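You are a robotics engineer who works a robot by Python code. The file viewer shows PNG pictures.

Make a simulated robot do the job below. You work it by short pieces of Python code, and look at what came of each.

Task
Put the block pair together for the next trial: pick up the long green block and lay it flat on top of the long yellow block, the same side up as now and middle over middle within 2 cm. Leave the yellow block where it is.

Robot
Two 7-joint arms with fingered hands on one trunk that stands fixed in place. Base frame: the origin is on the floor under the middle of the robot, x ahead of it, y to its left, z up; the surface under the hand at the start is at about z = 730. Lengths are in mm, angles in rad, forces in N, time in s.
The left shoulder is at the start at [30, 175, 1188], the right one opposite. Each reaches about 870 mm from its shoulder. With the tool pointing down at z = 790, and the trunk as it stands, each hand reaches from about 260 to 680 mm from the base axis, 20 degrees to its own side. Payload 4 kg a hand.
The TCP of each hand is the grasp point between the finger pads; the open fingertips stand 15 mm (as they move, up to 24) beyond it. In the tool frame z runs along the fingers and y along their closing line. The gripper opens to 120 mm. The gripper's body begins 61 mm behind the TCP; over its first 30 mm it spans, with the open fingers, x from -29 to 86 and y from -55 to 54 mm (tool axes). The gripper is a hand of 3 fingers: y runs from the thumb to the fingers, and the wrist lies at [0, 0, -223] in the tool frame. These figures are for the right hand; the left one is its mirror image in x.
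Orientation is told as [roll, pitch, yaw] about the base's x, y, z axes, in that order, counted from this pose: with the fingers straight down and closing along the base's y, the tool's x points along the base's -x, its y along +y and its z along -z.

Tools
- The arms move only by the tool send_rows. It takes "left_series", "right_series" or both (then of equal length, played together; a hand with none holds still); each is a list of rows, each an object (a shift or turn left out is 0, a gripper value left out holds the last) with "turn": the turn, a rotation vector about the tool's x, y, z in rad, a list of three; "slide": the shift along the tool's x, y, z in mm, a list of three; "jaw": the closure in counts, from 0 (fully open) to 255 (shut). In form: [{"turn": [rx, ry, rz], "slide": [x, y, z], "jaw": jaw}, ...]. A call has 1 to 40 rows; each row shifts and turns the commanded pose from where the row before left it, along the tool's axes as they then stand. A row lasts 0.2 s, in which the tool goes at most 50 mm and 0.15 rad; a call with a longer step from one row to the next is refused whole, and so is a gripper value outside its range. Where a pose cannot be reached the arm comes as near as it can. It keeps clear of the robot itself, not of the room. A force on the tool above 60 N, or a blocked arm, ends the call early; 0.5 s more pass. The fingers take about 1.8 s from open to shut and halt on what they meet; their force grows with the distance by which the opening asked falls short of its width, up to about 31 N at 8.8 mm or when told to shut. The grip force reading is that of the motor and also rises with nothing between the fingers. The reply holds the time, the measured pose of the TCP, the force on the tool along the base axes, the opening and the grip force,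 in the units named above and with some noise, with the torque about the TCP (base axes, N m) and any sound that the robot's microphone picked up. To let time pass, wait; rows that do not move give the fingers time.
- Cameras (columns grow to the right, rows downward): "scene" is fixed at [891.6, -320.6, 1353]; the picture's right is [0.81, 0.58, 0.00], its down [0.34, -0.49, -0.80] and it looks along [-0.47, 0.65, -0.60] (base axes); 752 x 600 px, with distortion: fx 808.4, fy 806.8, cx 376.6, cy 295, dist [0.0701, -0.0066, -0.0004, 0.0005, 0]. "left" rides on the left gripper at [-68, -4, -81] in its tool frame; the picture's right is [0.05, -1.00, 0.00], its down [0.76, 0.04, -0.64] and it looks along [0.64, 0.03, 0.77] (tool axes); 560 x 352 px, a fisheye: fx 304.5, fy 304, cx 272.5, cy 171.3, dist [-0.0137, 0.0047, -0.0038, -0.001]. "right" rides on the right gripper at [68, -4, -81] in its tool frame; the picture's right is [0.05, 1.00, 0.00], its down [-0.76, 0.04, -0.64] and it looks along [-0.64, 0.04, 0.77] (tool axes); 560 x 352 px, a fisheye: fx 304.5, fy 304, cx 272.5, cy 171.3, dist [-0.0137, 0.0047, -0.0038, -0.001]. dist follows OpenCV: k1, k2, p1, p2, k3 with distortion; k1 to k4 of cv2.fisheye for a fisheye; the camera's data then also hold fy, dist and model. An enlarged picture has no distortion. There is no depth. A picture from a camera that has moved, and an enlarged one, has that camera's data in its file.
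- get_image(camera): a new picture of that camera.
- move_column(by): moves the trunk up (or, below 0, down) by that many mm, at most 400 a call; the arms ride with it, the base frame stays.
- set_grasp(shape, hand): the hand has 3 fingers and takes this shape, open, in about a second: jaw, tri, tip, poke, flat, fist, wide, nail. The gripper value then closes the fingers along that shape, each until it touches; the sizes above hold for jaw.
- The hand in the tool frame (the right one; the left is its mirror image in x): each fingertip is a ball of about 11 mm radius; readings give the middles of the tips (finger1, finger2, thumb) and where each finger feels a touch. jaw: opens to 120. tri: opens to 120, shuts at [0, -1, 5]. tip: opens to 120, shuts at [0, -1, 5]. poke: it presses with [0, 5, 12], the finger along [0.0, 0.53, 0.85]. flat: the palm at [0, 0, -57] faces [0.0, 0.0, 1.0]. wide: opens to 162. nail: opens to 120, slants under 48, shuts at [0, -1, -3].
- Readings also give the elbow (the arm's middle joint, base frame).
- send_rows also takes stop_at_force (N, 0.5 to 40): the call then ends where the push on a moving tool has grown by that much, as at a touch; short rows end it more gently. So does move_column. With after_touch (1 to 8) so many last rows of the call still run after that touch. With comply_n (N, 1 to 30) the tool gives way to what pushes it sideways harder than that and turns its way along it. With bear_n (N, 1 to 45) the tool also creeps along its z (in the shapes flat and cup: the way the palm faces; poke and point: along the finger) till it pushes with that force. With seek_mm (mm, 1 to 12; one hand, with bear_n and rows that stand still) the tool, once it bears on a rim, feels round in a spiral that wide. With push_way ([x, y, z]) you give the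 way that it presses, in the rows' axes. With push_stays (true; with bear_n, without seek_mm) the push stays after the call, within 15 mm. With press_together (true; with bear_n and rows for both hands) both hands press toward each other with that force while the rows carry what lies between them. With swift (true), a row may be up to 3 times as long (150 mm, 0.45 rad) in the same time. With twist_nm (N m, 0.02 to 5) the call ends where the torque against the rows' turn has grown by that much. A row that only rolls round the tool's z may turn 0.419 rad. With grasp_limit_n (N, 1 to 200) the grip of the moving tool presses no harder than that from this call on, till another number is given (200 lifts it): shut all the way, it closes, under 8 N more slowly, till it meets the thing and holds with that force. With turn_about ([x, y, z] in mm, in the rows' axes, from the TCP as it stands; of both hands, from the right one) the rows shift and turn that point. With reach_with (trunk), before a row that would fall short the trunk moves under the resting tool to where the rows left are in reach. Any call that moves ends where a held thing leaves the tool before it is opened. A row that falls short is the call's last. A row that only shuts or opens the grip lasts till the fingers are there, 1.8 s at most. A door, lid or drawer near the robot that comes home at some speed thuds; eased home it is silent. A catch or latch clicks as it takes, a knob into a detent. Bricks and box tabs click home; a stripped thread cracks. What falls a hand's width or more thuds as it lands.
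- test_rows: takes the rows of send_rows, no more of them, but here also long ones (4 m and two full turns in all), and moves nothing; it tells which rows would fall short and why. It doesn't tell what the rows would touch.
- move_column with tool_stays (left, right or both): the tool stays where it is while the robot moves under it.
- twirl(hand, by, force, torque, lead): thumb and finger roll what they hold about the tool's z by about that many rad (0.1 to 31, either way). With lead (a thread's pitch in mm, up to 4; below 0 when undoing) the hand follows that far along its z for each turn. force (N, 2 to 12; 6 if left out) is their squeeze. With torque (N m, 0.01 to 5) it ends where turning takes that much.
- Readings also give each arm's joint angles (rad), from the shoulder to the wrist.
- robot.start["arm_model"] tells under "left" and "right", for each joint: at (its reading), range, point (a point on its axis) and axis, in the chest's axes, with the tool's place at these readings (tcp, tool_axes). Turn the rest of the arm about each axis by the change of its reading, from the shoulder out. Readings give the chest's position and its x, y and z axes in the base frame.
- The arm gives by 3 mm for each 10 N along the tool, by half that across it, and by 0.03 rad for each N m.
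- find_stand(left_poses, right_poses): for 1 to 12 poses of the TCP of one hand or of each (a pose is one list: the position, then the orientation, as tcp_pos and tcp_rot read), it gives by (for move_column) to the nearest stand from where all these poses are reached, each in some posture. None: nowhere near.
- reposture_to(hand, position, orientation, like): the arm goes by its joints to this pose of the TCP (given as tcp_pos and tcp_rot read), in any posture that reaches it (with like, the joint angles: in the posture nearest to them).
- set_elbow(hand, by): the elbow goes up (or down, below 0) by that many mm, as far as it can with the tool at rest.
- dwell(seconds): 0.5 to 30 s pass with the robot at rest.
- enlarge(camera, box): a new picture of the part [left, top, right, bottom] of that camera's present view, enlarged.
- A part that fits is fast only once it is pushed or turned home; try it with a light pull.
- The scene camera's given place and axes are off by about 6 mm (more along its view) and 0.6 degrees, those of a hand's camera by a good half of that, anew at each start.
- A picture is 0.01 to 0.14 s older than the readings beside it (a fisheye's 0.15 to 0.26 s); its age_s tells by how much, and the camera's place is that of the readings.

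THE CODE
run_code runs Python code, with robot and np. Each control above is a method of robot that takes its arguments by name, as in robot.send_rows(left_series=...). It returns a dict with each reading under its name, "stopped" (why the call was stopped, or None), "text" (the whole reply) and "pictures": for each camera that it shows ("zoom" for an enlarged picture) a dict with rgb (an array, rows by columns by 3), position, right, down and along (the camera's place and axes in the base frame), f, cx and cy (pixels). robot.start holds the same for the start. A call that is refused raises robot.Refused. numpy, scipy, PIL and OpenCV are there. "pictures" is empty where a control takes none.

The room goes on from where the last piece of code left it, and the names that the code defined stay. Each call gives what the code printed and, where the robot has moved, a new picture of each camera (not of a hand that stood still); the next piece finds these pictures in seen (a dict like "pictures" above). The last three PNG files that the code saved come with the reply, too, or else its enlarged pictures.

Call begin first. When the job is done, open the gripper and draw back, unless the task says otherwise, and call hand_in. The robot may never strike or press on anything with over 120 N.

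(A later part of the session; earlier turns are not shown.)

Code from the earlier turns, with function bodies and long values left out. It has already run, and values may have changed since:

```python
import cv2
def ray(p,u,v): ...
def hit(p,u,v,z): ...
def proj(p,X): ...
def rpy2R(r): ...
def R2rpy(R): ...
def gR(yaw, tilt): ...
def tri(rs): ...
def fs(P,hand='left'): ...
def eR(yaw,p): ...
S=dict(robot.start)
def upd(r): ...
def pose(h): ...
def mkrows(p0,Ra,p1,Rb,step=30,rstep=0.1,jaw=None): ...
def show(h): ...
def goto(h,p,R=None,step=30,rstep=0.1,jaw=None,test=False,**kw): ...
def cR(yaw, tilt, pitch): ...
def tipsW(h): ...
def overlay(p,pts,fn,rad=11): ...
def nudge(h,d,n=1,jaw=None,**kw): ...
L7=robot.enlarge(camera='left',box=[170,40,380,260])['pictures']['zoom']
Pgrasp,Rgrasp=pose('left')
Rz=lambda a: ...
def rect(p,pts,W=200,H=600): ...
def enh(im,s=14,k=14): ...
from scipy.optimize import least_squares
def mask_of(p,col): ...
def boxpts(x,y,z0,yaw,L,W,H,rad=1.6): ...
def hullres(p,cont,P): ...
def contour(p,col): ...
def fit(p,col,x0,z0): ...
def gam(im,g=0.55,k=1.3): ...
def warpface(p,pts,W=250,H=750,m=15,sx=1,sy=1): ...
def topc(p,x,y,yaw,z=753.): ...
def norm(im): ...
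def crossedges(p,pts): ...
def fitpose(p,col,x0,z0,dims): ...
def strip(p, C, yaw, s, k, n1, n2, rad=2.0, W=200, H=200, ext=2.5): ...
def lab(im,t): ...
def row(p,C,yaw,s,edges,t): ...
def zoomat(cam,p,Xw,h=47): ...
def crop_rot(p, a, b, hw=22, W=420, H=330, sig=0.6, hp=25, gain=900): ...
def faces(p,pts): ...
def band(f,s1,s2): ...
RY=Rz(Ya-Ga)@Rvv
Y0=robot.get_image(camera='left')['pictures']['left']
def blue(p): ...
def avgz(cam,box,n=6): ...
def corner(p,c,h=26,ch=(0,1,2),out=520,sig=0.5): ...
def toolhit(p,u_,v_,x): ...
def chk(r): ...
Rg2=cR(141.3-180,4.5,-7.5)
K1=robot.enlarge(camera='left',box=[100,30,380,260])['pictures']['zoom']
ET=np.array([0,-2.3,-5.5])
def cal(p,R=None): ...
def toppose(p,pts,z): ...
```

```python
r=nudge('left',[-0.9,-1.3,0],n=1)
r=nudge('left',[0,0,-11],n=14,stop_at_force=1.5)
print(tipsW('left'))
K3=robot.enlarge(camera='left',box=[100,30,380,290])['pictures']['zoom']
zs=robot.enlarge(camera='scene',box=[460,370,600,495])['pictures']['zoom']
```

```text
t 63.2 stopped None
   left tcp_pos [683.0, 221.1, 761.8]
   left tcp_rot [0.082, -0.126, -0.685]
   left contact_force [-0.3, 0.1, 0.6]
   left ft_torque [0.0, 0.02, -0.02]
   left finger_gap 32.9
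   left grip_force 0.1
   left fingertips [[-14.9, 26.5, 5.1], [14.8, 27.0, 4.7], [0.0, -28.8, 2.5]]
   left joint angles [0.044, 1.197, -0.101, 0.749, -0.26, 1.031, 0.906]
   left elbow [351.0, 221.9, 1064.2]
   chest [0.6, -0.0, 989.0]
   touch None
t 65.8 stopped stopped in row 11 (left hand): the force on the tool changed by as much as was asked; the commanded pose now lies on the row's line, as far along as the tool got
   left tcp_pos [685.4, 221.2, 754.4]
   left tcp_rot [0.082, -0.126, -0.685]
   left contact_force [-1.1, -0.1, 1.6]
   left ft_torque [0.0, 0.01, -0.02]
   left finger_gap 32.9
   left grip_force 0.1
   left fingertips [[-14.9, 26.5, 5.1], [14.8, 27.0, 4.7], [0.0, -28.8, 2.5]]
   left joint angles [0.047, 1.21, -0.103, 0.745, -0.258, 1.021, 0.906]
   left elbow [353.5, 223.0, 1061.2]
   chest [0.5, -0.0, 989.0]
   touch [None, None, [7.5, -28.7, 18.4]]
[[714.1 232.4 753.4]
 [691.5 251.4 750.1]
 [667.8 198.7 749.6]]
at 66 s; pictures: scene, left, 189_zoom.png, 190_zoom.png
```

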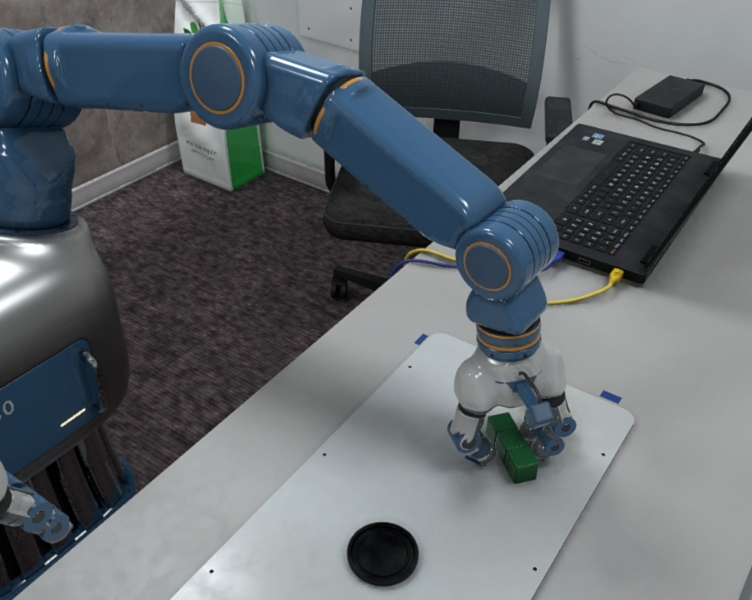

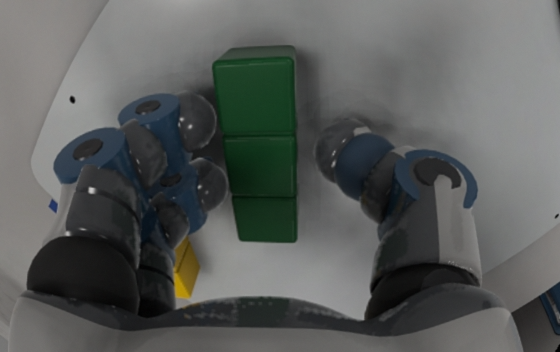

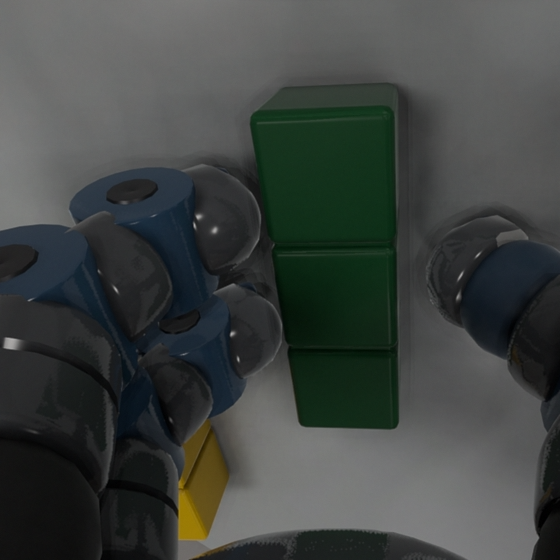

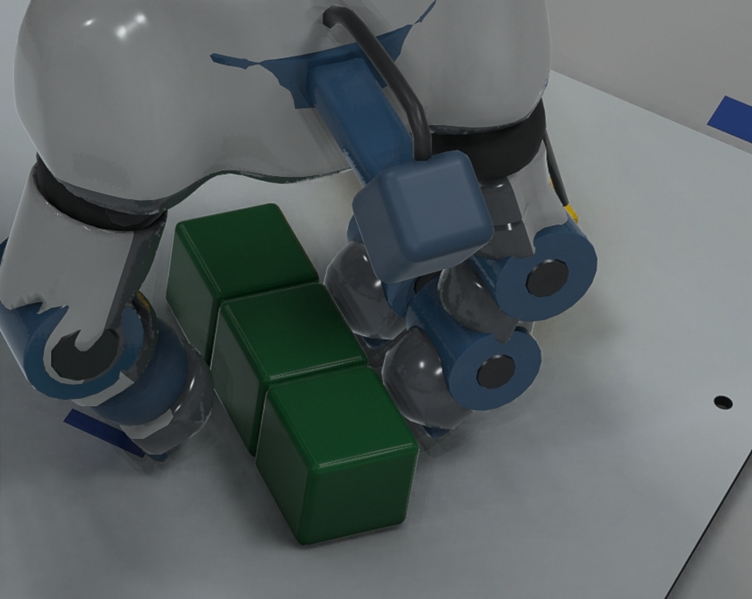

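```python
r=nudge('left',[0,0,1.0])
r=nudge('left',[1.4,1.8,0],n=2,jaw=197)
upd(robot.dwell(seconds=0.5))
r=nudge('left',[0,0,-4],n=8,stop_at_force=1.5)
print(tipsW('left'))
K4=robot.enlarge(camera='left',box=[100,30,380,290])['pictures']['zoom']
zs=robot.enlarge(camera='scene',box=[460,370,600,495])['pictures']['zoom']
```

```text
t 66.2 stopped None
   left tcp_pos [685.7, 221.3, 754.8]
   left tcp_rot [0.082, -0.126, -0.685]
   left contact_force [-0.5, -0.2, -0.3]
   left ft_torque [0.01, -0.01, -0.02]
   left finger_gap 32.9
   left grip_force 0.0
   left fingertips [[-14.9, 26.5, 5.1], [14.8, 27.0, 4.7], [0.0, -28.8, 2.5]]
   left joint angles [0.047, 1.211, -0.103, 0.742, -0.258, 1.025, 0.906]
   left elbow [353.6, 220.1, 1064.2]
   chest [0.6, -0.0, 988.9]
   touch None
t 67.1 stopped None
   left tcp_pos [686.0, 222.8, 755.5]
   left tcp_rot [0.082, -0.126, -0.685]
   left contact_force [-0.2, 0.2, -0.1]
   left ft_torque [-0.01, -0.01, 0.03]
   left finger_gap 29.8
   left grip_force 2.8
   left fingertips [[-14.5, 25.6, 4.0], [15.0, 24.3, 5.3], [-0.1, -25.4, 3.4]]
   left joint angles [0.051, 1.215, -0.101, 0.73, -0.258, 1.03, 0.901]
   left elbow [352.6, 221.8, 1058.4]
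   chest [0.5, -0.0, 989.0]
   touch None
t 69.5 stopped stopped in row 7 (left hand): the force on the tool changed by as much as was asked; the commanded pose now lies on the row's line, as far along as the tool got
   left tcp_pos [685.5, 224.5, 753.1]
   left tcp_rot [0.082, -0.126, -0.685]
   left contact_force [0.1, 0.1, 0.8]
   left ft_torque [0.0, 0.03, 0.03]
   left finger_gap 26.8
   left grip_force 0.1
   left fingertips [[-14.5, 25.2, 5.0], [15.0, 24.3, 5.3], [-0.1, -25.4, 3.4]]
   left joint angles [0.052, 1.218, -0.101, 0.726, -0.257, 1.031, 0.899]
   left elbow [353.1, 222.9, 1060.3]
   chest [0.4, -0.0, 989.0]
   touch [None, None, [6.2, -25.4, 16.6]]
[[713.1 234.9 752. ]
 [689.9 252.7 747.9]
 [670.3 204.6 747.7]]
at 69 s; pictures: scene, left, 196_zoom.png, 197_zoom.png
```

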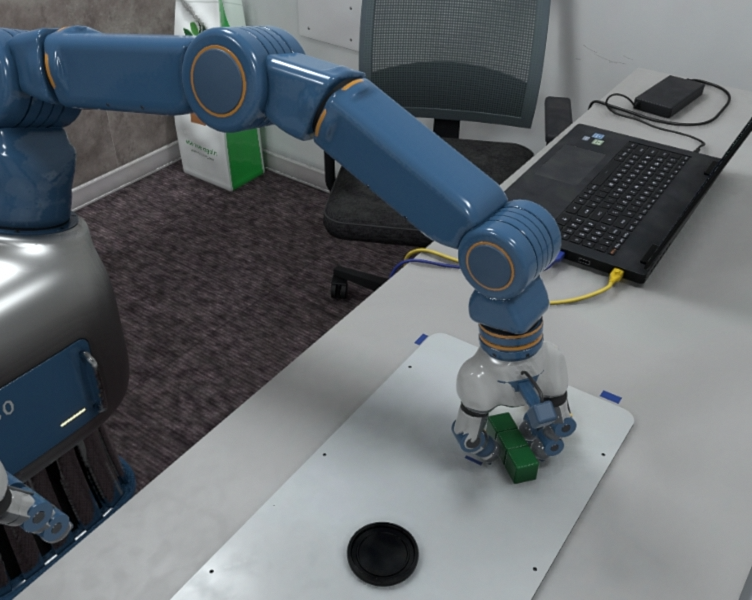

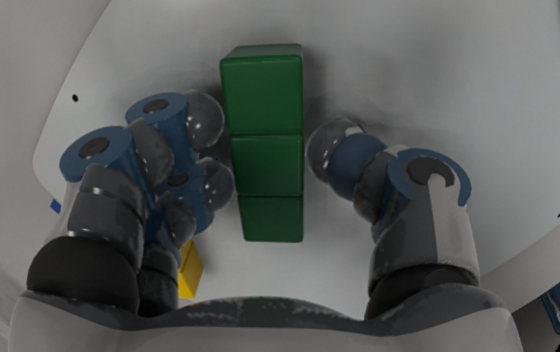

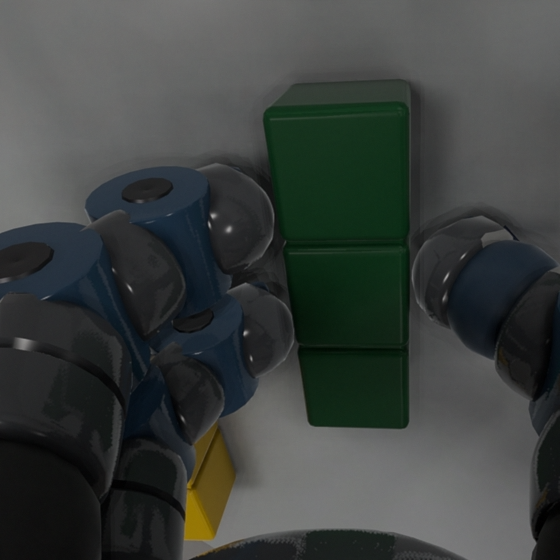

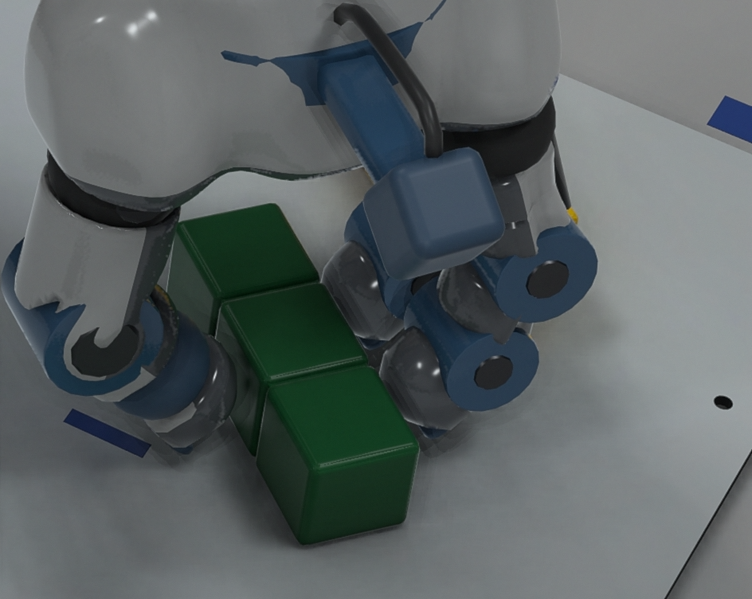

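```python
r=upd(robot.send_rows(left_series=[{'jaw':255},{},{},{}],grasp_limit_n=14));show('left');print(r.get('left_touch'));chk(r)
r=upd(robot.dwell(seconds=1));show('left');print(r.get('left_touch'))
P2,R2=pose('left')
K5=robot.enlarge(camera='left',box=[170,30,380,260])['pictures']['zoom']
chk(nudge('left',[0,0,4],n=4))
r=upd(robot.dwell(seconds=4));show('left');print(r.get('left_touch'))
K6=robot.enlarge(camera='left',box=[170,30,380,260])['pictures']['zoom']
zs=robot.enlarge(camera='scene',box=[460,370,600,495])['pictures']['zoom']
```

```text
t 71.0 stopped None
   left tcp_pos [685.3, 224.3, 753.2]
   left tcp_rot [0.082, -0.126, -0.685]
   left contact_force [-0.7, 0.3, 0.5]
   left ft_torque [0.0, 0.0, -0.02]
   left finger_gap 20.9
   left grip_force 14.0
   left fingertips [[-14.8, 20.0, 4.6], [15.0, 19.2, 4.9], [0.2, -21.6, 2.7]]
   left joint angles [0.051, 1.215, -0.103, 0.733, -0.258, 1.026, 0.901]
   left elbow [355.9, 220.6, 1059.6]
   chest [0.6, -0.0, 989.0]
[[-15.2, 12.3, 3.9], [15.4, 12.4, 4.3], [0.4, -13.1, 4.2]]
t 72.0 stopped None
   left tcp_pos [685.3, 224.3, 753.3]
   left tcp_rot [0.082, -0.126, -0.685]
   left contact_force [-0.9, -0.3, 0.1]
   left ft_torque [0.03, 0.0, 0.02]
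   left finger_gap 20.9
   left grip_force 13.4
   left fingertips [[-14.8, 20.0, 4.6], [15.0, 19.2, 4.9], [0.2, -21.6, 2.7]]
   left joint angles [0.051, 1.215, -0.103, 0.733, -0.258, 1.026, 0.901]
   left elbow [355.9, 220.6, 1059.6]
   chest [0.6, -0.0, 989.0]
[[-15.2, 12.3, 3.6], [15.5, 12.1, 4.4], [-0.4, -12.6, 4.0]]
t 73.0 stopped None
   left tcp_pos [685.6, 224.0, 757.2]
   left tcp_rot [0.082, -0.126, -0.685]
   left contact_force [0.1, 0.3, -0.6]
   left ft_torque [0.02, -0.02, -0.02]
   left finger_gap 20.8
   left grip_force 14.2
   left fingertips [[-14.8, 20.0, 4.6], [15.0, 19.2, 4.9], [0.2, -21.6, 2.7]]
   left joint angles [0.049, 1.208, -0.103, 0.737, -0.258, 1.03, 0.901]
   left elbow [350.7, 221.6, 1059.6]
   chest [0.6, -0.0, 989.0]
   touch [[-15.3, 12.3, 3.8], [15.1, 12.6, 4.1], [0.2, -13.9, 4.1]]
t 77.0 stopped None
   left tcp_pos [685.6, 224.0, 757.2]
   left tcp_rot [0.082, -0.126, -0.685]
   left contact_force [0.4, -0.7, 0.5]
   left ft_torque [0.04, 0.0, 0.01]
   left finger_gap 20.8
   left grip_force 13.9
   left fingertips [[-14.8, 20.0, 4.6], [15.0, 19.2, 4.9], [0.2, -21.6, 2.7]]
   left joint angles [0.049, 1.208, -0.103, 0.735, -0.258, 1.031, 0.901]
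   left elbow [350.7, 221.6, 1059.6]
   chest [0.6, -0.0, 989.0]
[[-15.5, 11.9, 4.1], [14.4, 11.7, 3.7], [0.3, -12.8, 3.7]]
at 77 s; pictures: scene, left, 201_zoom.png, 204_zoom.png, 205_zoom.png
```

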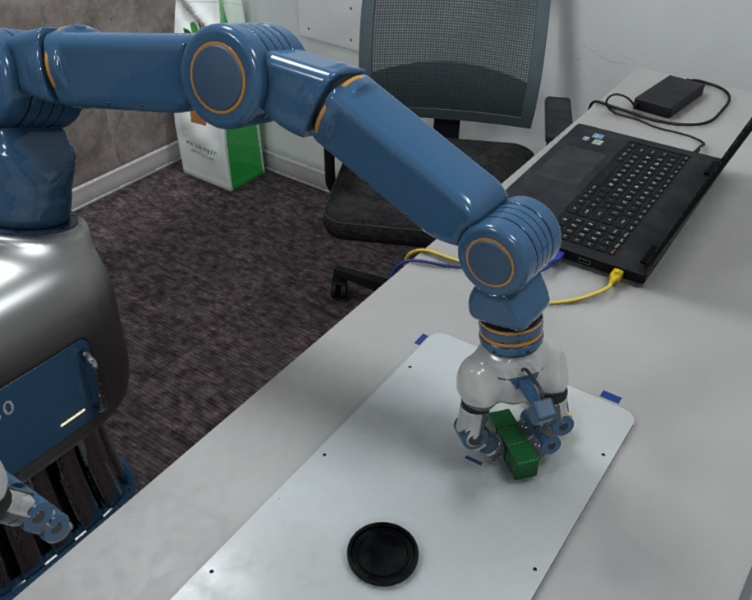

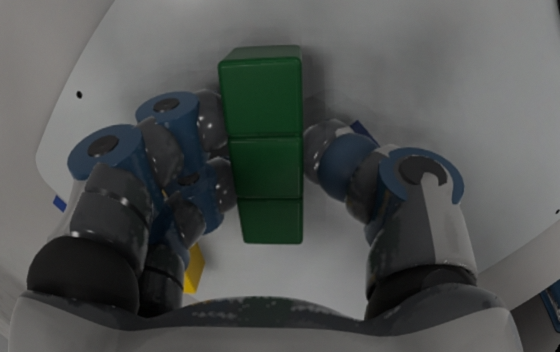

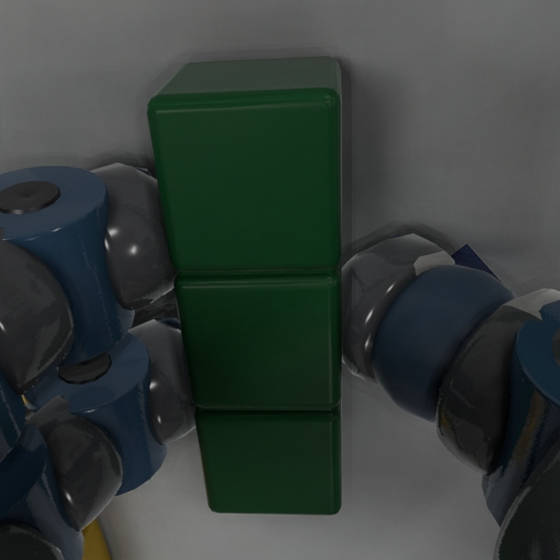

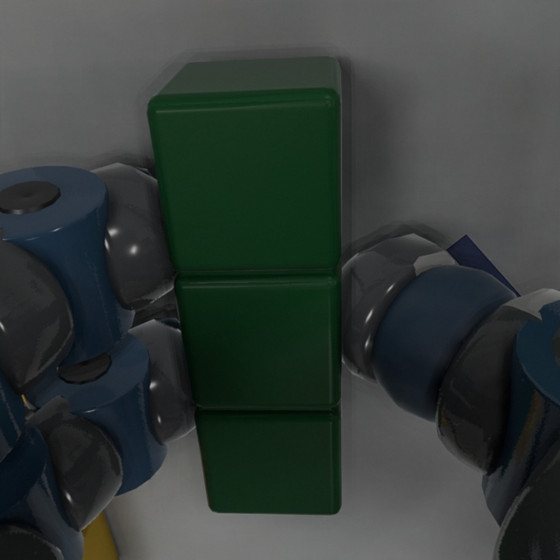

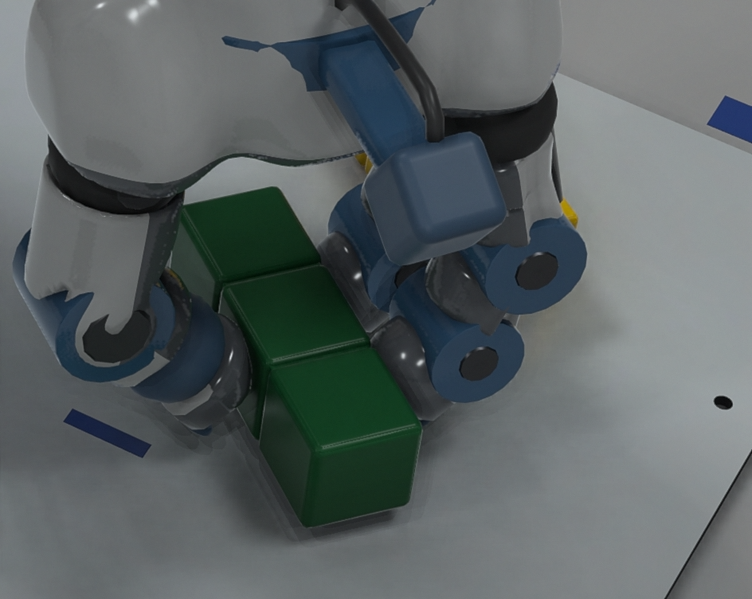

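```python
chk(nudge('left',[0,0,28],n=10))
R3=Rz(2.7)@R2
chk(goto('left',[684,262,785.5],Rz(1.35)@R2,step=3));print(S.get('left_touch'))
K7=robot.enlarge(camera='left',box=[170,30,380,260])['pictures']['zoom']
zs=robot.enlarge(camera='scene',box=[460,350,600,475])['pictures']['zoom']
```

```text
t 79.3 stopped None
   left tcp_pos [684.9, 221.6, 785.9]
   left tcp_rot [0.082, -0.126, -0.685]
   left contact_force [0.9, 0.6, 0.4]
   left ft_torque [0.01, -0.05, 0.03]
   left finger_gap 19.8
   left grip_force 13.9
   left fingertips [[-14.7, 21.4, 5.0], [15.0, 19.2, 4.9], [0.2, -21.6, 2.7]]
   left joint angles [0.033, 1.168, -0.103, 0.731, -0.255, 1.079, 0.901]
   left elbow [351.1, 221.8, 1077.4]
   chest [0.6, -0.0, 989.0]
   touch [[-15.5, 13.6, 4.7], [15.4, 12.6, 4.2], [0.4, -13.2, 4.0]]
t 82.4 stopped None
   left tcp_pos [684.2, 262.2, 786.2]
   left tcp_rot [0.079, -0.134, -0.669]
   left contact_force [0.4, 0.2, -0.4]
   left ft_torque [0.01, -0.04, 0.02]
   left finger_gap 19.8
   left grip_force 13.7
   left fingertips [[-14.7, 21.4, 5.0], [15.0, 19.2, 4.9], [0.2, -21.6, 2.7]]
   left joint angles [0.099, 1.164, -0.096, 0.695, -0.239, 1.094, 0.841]
   left elbow [347.1, 241.4, 1069.8]
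   chest [0.5, -0.0, 989.0]
[[-14.7, 12.9, 3.8], [14.9, 12.6, 3.7], [0.4, -12.7, 3.8]]
at 82 s; pictures: scene, left, 209_zoom.png, 210_zoom.png
```

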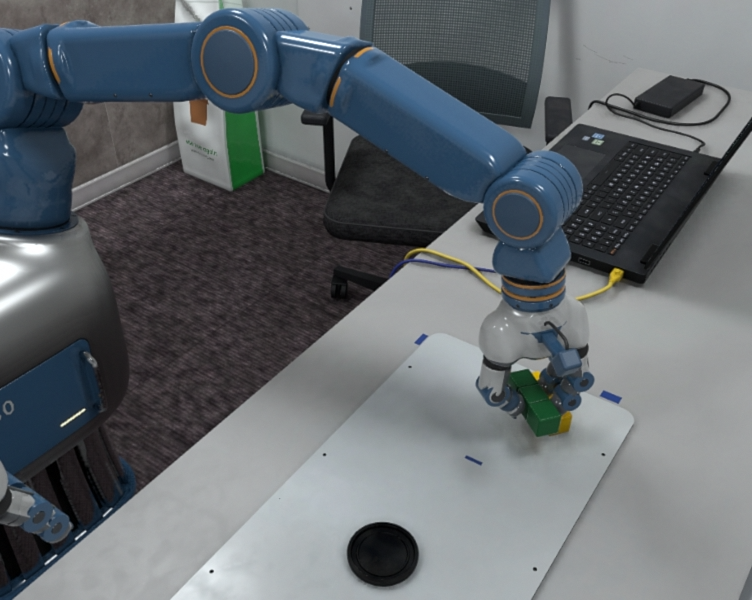

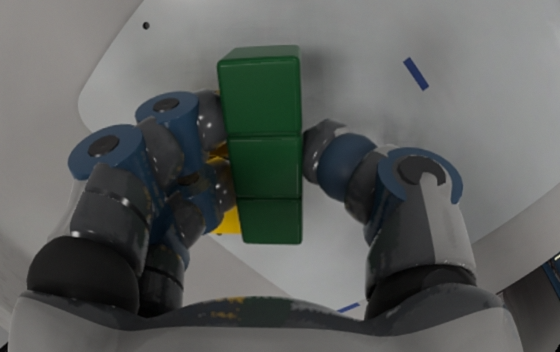

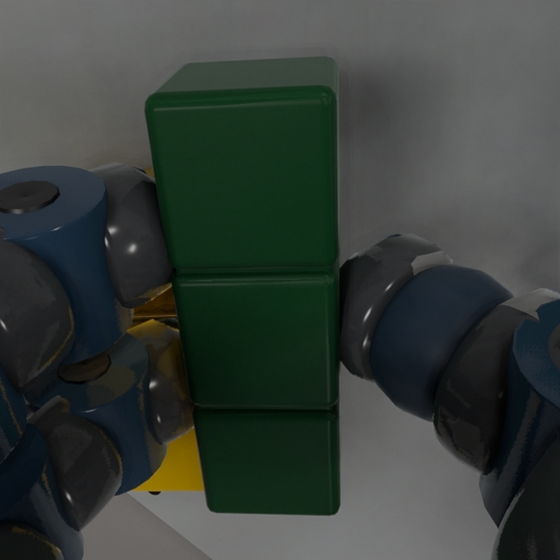

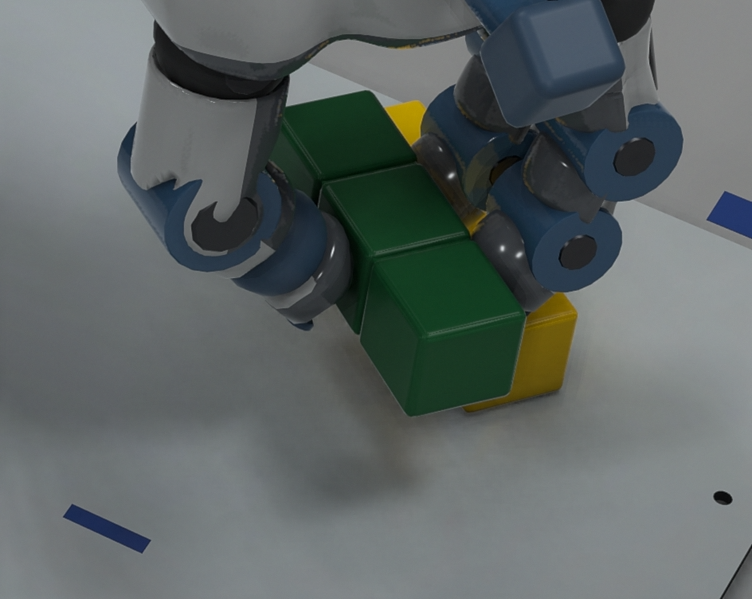

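```python
chk(goto('left',[683.5,302.3,784.5],R3,step=3));print(S.get('left_touch'))
upd(robot.dwell(seconds=0.5));show('left')
K8=robot.enlarge(camera='left',box=[170,20,380,260])['pictures']['zoom']
zs=robot.enlarge(camera='scene',box=[495,345,600,445])['pictures']['zoom']
```

```text
t 85.6 stopped None
   left tcp_pos [682.6, 303.6, 782.7]
   left tcp_rot [0.079, -0.126, -0.632]
   left contact_force [0.5, 0.0, 0.3]
   left ft_torque [0.0, -0.02, -0.03]
   left finger_gap 19.8
   left grip_force 14.2
   left fingertips [[-14.7, 21.4, 5.0], [15.0, 19.2, 4.9], [0.2, -21.6, 2.7]]
   left joint angles [0.161, 1.199, -0.099, 0.586, -0.229, 1.154, 0.801]
   left elbow [347.6, 254.0, 1051.5]
   chest [0.6, 0.1, 989.0]
[[-15.8, 13.2, 4.2], [14.9, 12.1, 4.4], [0.2, -13.3, 3.9]]
t 86.1 stopped None
   left tcp_pos [682.7, 303.3, 782.6]
   left tcp_rot [0.079, -0.126, -0.632]
   left contact_force [-0.3, 0.4, -0.2]
   left ft_torque [-0.01, -0.02, 0.04]
   left finger_gap 19.8
   left grip_force 14.4
   left fingertips [[-14.7, 21.4, 5.0], [15.0, 19.2, 4.9], [0.2, -21.6, 2.7]]
   left joint angles [0.159, 1.199, -0.099, 0.586, -0.229, 1.154, 0.801]
   left elbow [347.6, 254.0, 1051.5]
   chest [0.6, -0.0, 989.0]
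at 86 s; pictures: scene, left, 214_zoom.png, 215_zoom.png
```

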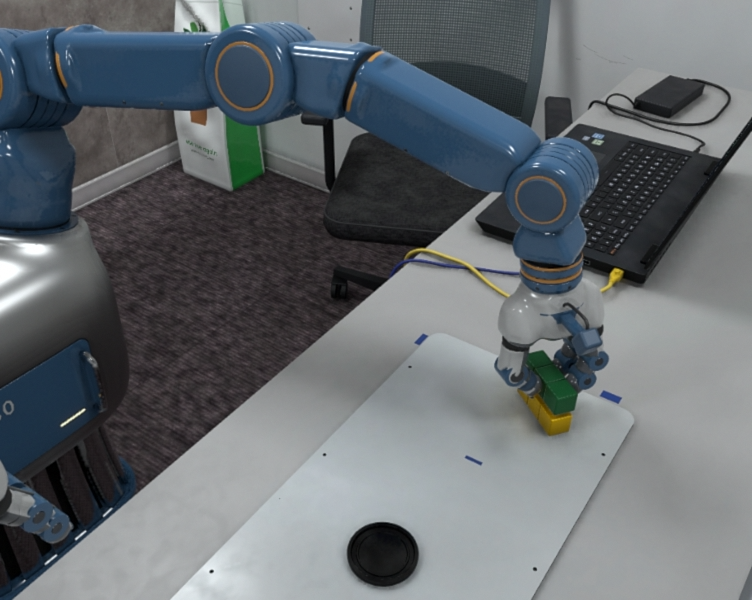

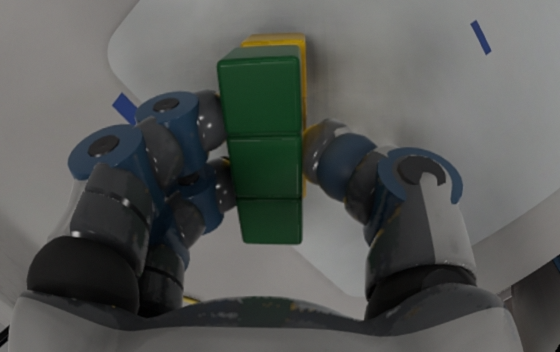

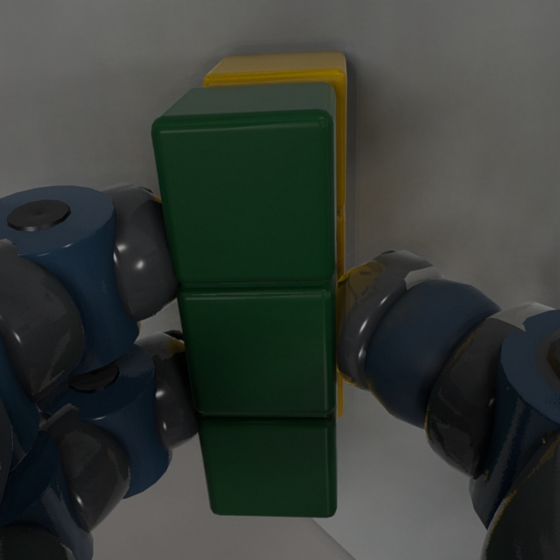

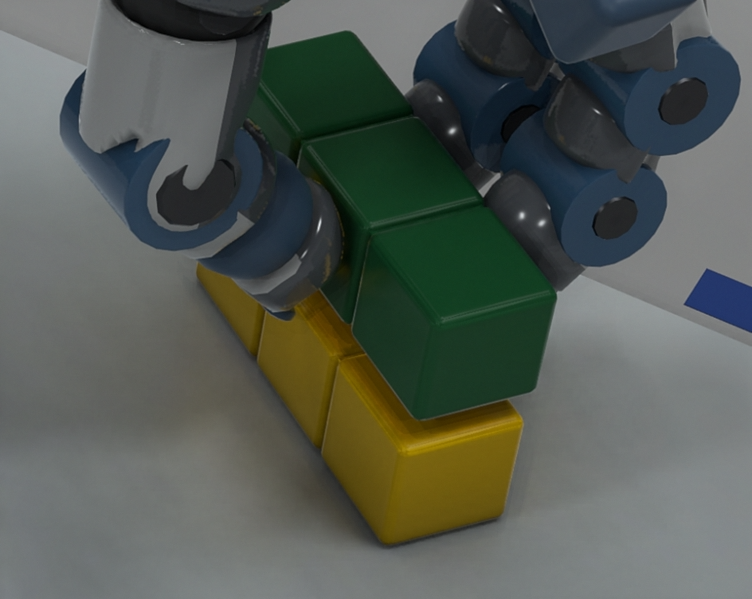

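```python
h=pose('left')[0][2]-P2[2]
print('lift',h)
# scene: block size 24.4 at z0 730
gt=toppose(zs,[(438,326),(558,291),(354,29),(240,62)],754.4+h*0.976)
print(hit(zs,438,326,754.4+h*.976)-hit(zs,401,451,754.4),hit(zs,558,291,754.4+h*.976)-hit(zs,523,423,754.4))
k=cal(K8)
print(hit(k,150,118,758+h)-hit(k,203,73,758),hit(k,333,110,758+h)-hit(k,347,70,758))
print(toppose(k,[(150,118),(333,110),(337,518),(211,516)],758+h))
```

```text
lift 29.300000000000068
[ 1.7  2.4 28.6] [ 0.3  3.6 28.6]
[ 0.3  2.4 29.3] [ 0.9  2.1 29.3]
(array([683.1, 303.2, 787.3]), np.float64(144.56526500147052), np.float64(76.61450162229998), np.float64(24.788868815311872), np.float64(25.32856793069085))
at 86 s; pictures: none, as the robot has not moved
```

```python
chk(nudge('left',[-0.6,-2.2,0],n=2))
r=nudge('left',[0,0,-8],n=12,stop_at_force=2)
r=upd(robot.dwell(seconds=0.6));show('left');print(r.get('left_touch'))
K9=robot.enlarge(camera='left',box=[170,20,380,260])['pictures']['zoom']
zs=robot.enlarge(camera='scene',box=[495,345,600,445])['pictures']['zoom']
```

```text
t 87.0 stopped None
   left tcp_pos [683.1, 301.1, 781.6]
   left tcp_rot [0.079, -0.126, -0.632]
   left contact_force [-0.1, 0.4, -1.2]
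   left ft_torque [0.03, -0.01, -0.05]
   left finger_gap 19.9
   left grip_force 13.8
   left fingertips [[-14.7, 21.4, 5.0], [15.0, 19.2, 4.9], [0.2, -21.6, 2.7]]
   left joint angles [0.155, 1.196, -0.101, 0.599, -0.229, 1.147, 0.806]
   left elbow [345.5, 254.3, 1052.4]
   chest [0.7, -0.0, 988.9]
   touch [[-14.9, 13.3, 4.0], [15.6, 12.1, 3.8], [0.2, -13.2, 4.5]]
t 89.6 stopped stopped in row 10 (left hand): the force on the tool changed by as much as was asked; the commanded pose now lies on the row's line, as far along as the tool got
   left tcp_pos [683.3, 298.6, 779.0]
   left tcp_rot [0.079, -0.126, -0.632]
   left contact_force [-0.2, 0.1, -0.1]
   left ft_torque [-0.02, -0.01, 0.01]
   left finger_gap 19.9
   left grip_force 14.3
   left fingertips [[-14.7, 21.4, 5.0], [15.0, 19.2, 4.9], [0.2, -21.6, 2.7]]
   left joint angles [0.157, 1.203, -0.101, 0.599, -0.229, 1.14, 0.806]
   left elbow [348.3, 252.9, 1050.8]
   chest [0.6, -0.0, 988.9]
   touch [[-15.0, 13.2, 4.4], [15.1, 11.9, 3.9], [-0.5, -12.6, 2.9]]
t 90.2 stopped None
   left tcp_pos [682.8, 300.3, 777.8]
   left tcp_rot [0.079, -0.126, -0.632]
   left contact_force [0.0, 0.3, 1.3]
   left ft_torque [-0.02, -0.03, 0.01]
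   left finger_gap 19.9
   left grip_force 14.2
   left fingertips [[-14.7, 21.4, 5.0], [15.0, 19.2, 4.9], [0.2, -21.6, 2.7]]
   left joint angles [0.159, 1.201, -0.101, 0.6, -0.229, 1.136, 0.806]
   left elbow [349.6, 257.6, 1051.1]
   chest [0.5, -0.0, 989.0]
[[-15.2, 12.6, 3.9], [14.7, 12.0, 3.7], [-0.2, -13.3, 4.6]]
at 90 s; pictures: scene, left, 220_zoom.png, 221_zoom.png
```

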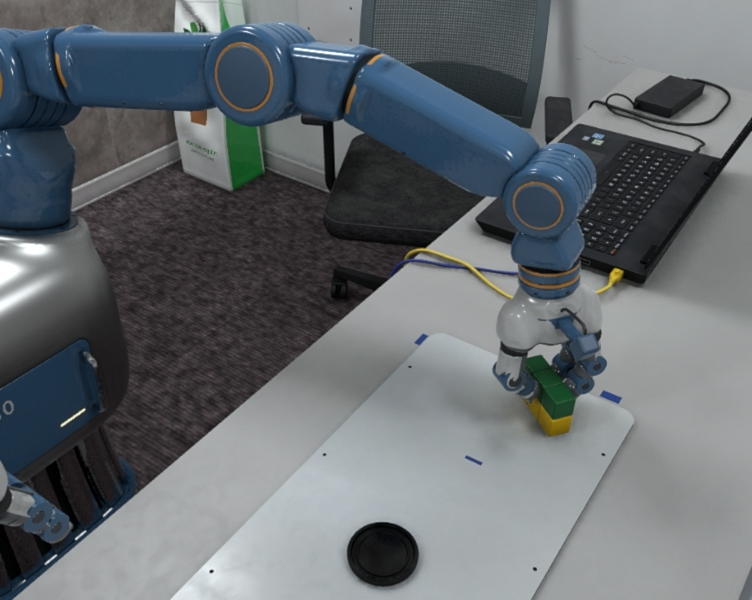

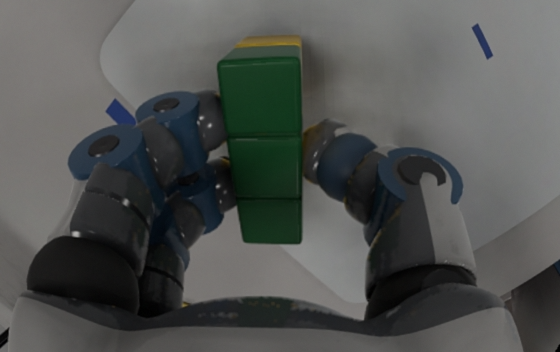

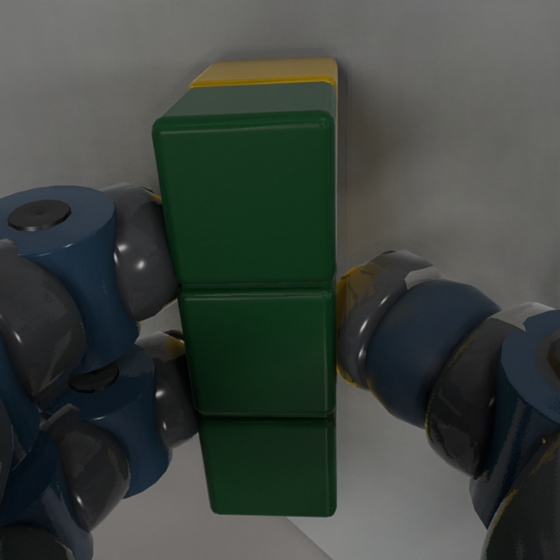

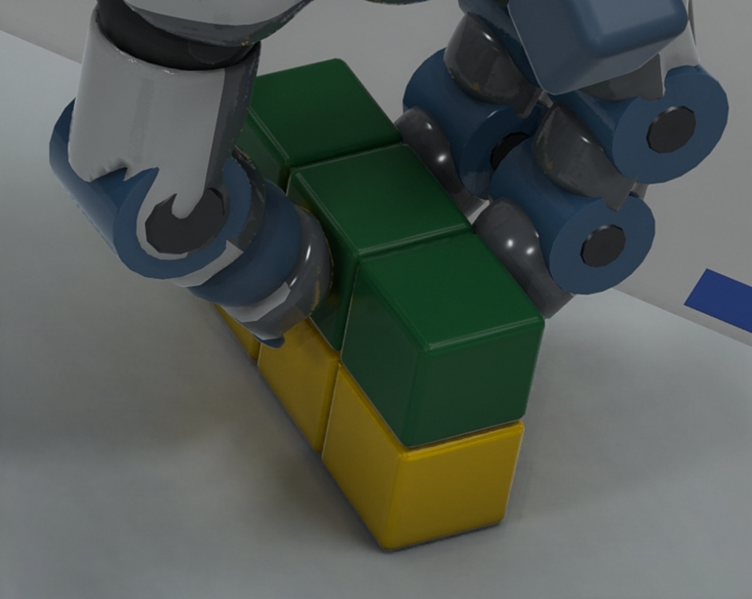

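```python
r=upd(robot.send_rows(left_series=[{'jaw':205},{},{'jaw':190},{},{'jaw':170},{'jaw':145},{}]));show('left');print(r.get('left_touch'))
r=upd(robot.dwell(seconds=0.8));show('left');print(r.get('left_touch'))
zs=robot.enlarge(camera='scene',box=[495,345,600,445])['pictures']['zoom']
```

```text
t 92.7 stopped None
   left tcp_pos [681.8, 301.0, 776.7]
   left tcp_rot [0.079, -0.126, -0.632]
   left contact_force [0.4, 0.4, -0.2]
   left ft_torque [-0.03, 0.0, -0.03]
   left finger_gap 51.7
   left grip_force 0.1
   left fingertips [[-14.6, 36.0, 4.4], [15.2, 36.1, 3.7], [-0.3, -37.7, 2.4]]
   left joint angles [0.157, 1.197, -0.101, 0.609, -0.229, 1.133, 0.808]
   left elbow [351.9, 256.2, 1053.1]
   chest [0.6, -0.0, 989.0]
None
t 93.5 stopped None
   left tcp_pos [681.8, 301.0, 776.7]
   left tcp_rot [0.079, -0.126, -0.632]
   left contact_force [0.6, -0.3, 0.4]
   left ft_torque [0.03, 0.0, 0.01]
   left finger_gap 52.3
   left grip_force 0.1
   left fingertips [[-14.6, 36.0, 4.4], [15.2, 36.1, 3.7], [-0.3, -37.7, 2.4]]
   left joint angles [0.157, 1.197, -0.101, 0.609, -0.229, 1.133, 0.808]
   left elbow [351.9, 256.2, 1053.1]
   chest [0.6, -0.0, 989.0]
None
at 94 s; pictures: scene, left, 225_zoom.png
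```

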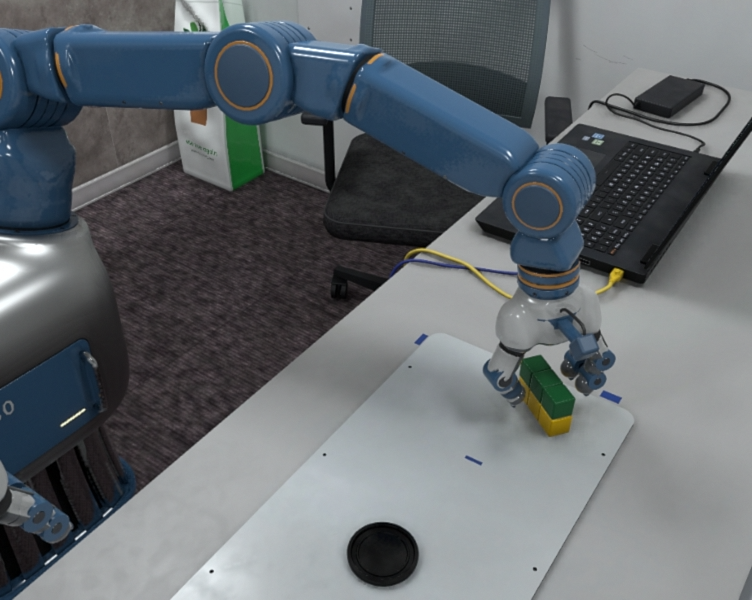

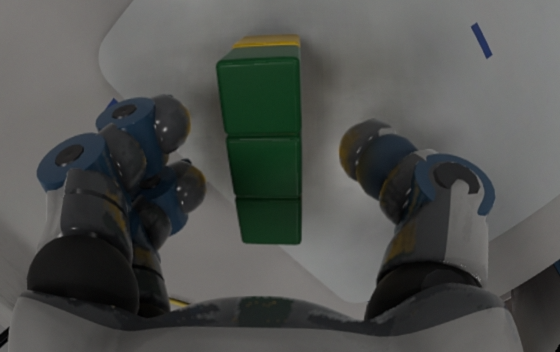

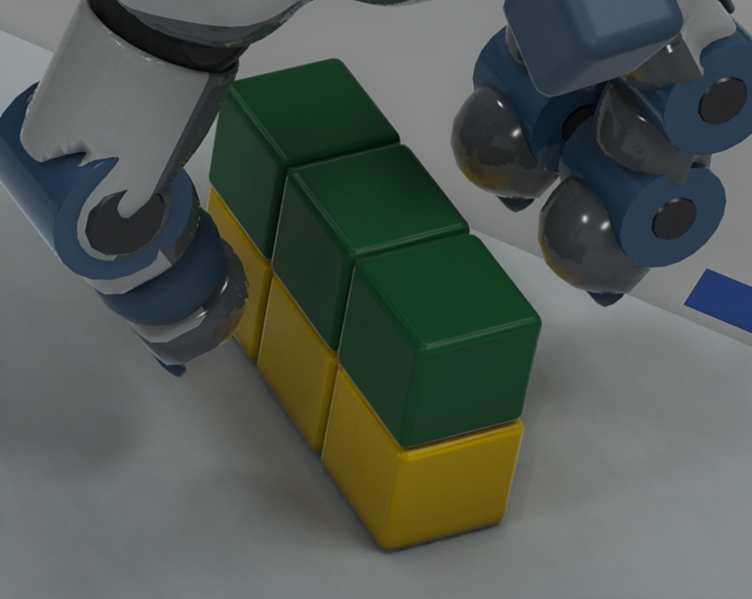

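```python
chk(nudge('left',[-2,-2,55],n=11))
chk(goto('left',[650,280,875],None,step=12,jaw=0))
chk(goto('left',[540,230,920],None,step=25))
r=upd(robot.dwell(seconds=3))
zf=robot.enlarge(camera='scene',box=[490,340,605,450])['pictures']['zoom']
np.set_printoptions(precision=1,suppress=True)
cg=contour(zf,'g');cy=contour(zf,'y')
g=least_squares(lambda q:hullres(zf,cg,boxpts(q[0],q[1],754.4,q[2],73,24.1,24.4)),[672,297,144],loss='soft_l1',diff_step=1e-5).x
# yellow: only its outer (lower) outline, not the border with green
dg=cv2.distanceTransform(1-mask_of(zf,'g'),cv2.DIST_L2,3);cy=cy[dg[cy[:,1].astype(int),cy[:,0].astype(int)]>12]
y=least_squares(lambda q:hullres(zf,cy,boxpts(q[0],q[1],730,q[2],73.3,24.3,24.6)),[672,297,144],loss='soft_l1',diff_step=1e-5).x
print('green',g,'yellow',y,'offset',np.linalg.norm(g[:2]-y[:2]),'yellow moved',np.linalg.norm(y[:2]-[672.2,296.9]),y[2]-144.2)
```

```text
t 96.1 stopped None
   left tcp_pos [679.9, 298.3, 831.4]
   left tcp_rot [0.079, -0.126, -0.632]
   left contact_force [-0.6, -1.0, 0.2]
   left ft_torque [0.0, 0.01, -0.01]
   left finger_gap 52.3
   left grip_force 0.1
   left fingertips [[-14.6, 36.0, 4.4], [15.2, 36.1, 3.7], [-0.3, -37.7, 2.4]]
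   left joint angles [0.124, 1.126, -0.105, 0.59, -0.225, 1.229, 0.812]
   left elbow [341.3, 253.8, 1078.1]
   chest [0.6, -0.0, 988.9]
   touch None
t 97.5 stopped None
   left tcp_pos [649.8, 278.1, 877.5]
   left tcp_rot [0.08, -0.126, -0.632]
   left contact_force [-0.1, 0.7, 0.8]
   left ft_torque [-0.06, 0.01, -0.01]
   left finger_gap 119.6
   left grip_force 0.1
   left fingertips [[-15.0, 70.3, 5.4], [14.7, 70.9, 5.2], [0.7, -71.9, 3.2]]
   left joint angles [0.052, 0.904, -0.124, 0.918, -0.241, 1.14, 0.878]
   left elbow [313.8, 255.1, 1150.1]
   chest [0.5, -0.0, 989.0]
t 99.2 stopped None
   left tcp_pos [539.5, 231.6, 919.0]
   left tcp_rot [0.08, -0.126, -0.632]
   left contact_force [-1.2, 0.8, -0.6]
   left ft_torque [0.01, -0.02, -0.02]
   left finger_gap 119.5
   left grip_force 0.0
   left fingertips [[-15.0, 70.3, 5.4], [14.7, 70.9, 5.2], [0.7, -71.9, 3.2]]
   left joint angles [-0.117, 0.497, -0.175, 1.574, -0.312, 0.932, 1.054]
   left elbow [220.1, 253.3, 1254.5]
   chest [0.6, -0.0, 989.0]
green [672.1 296.5 144.2] yellow [672.7 295.9 144.1] offset 0.7692445985580205 yellow moved 1.0849097051306646 -0.1330739580353395
at 102 s; pictures: scene, left, 231_zoom.png
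```

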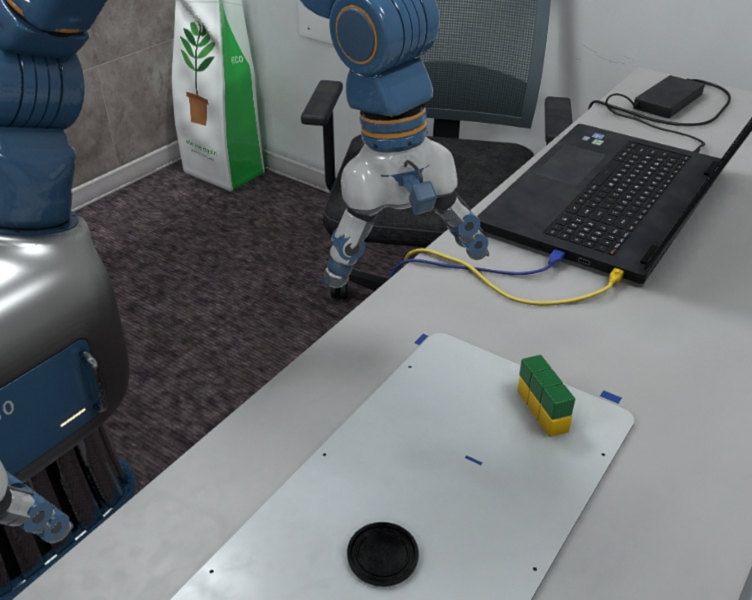

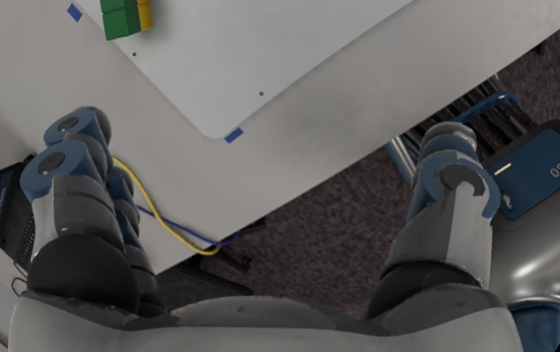

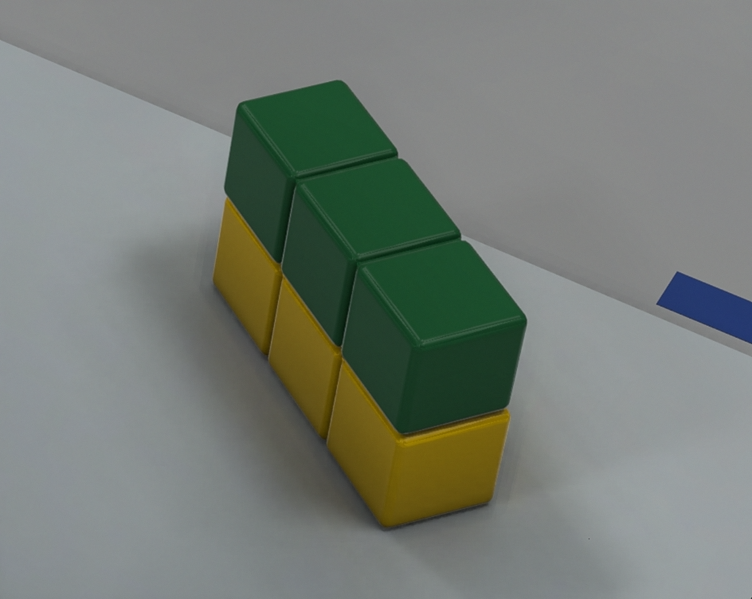

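Request:
hand_in()

```text
Handed in.
```

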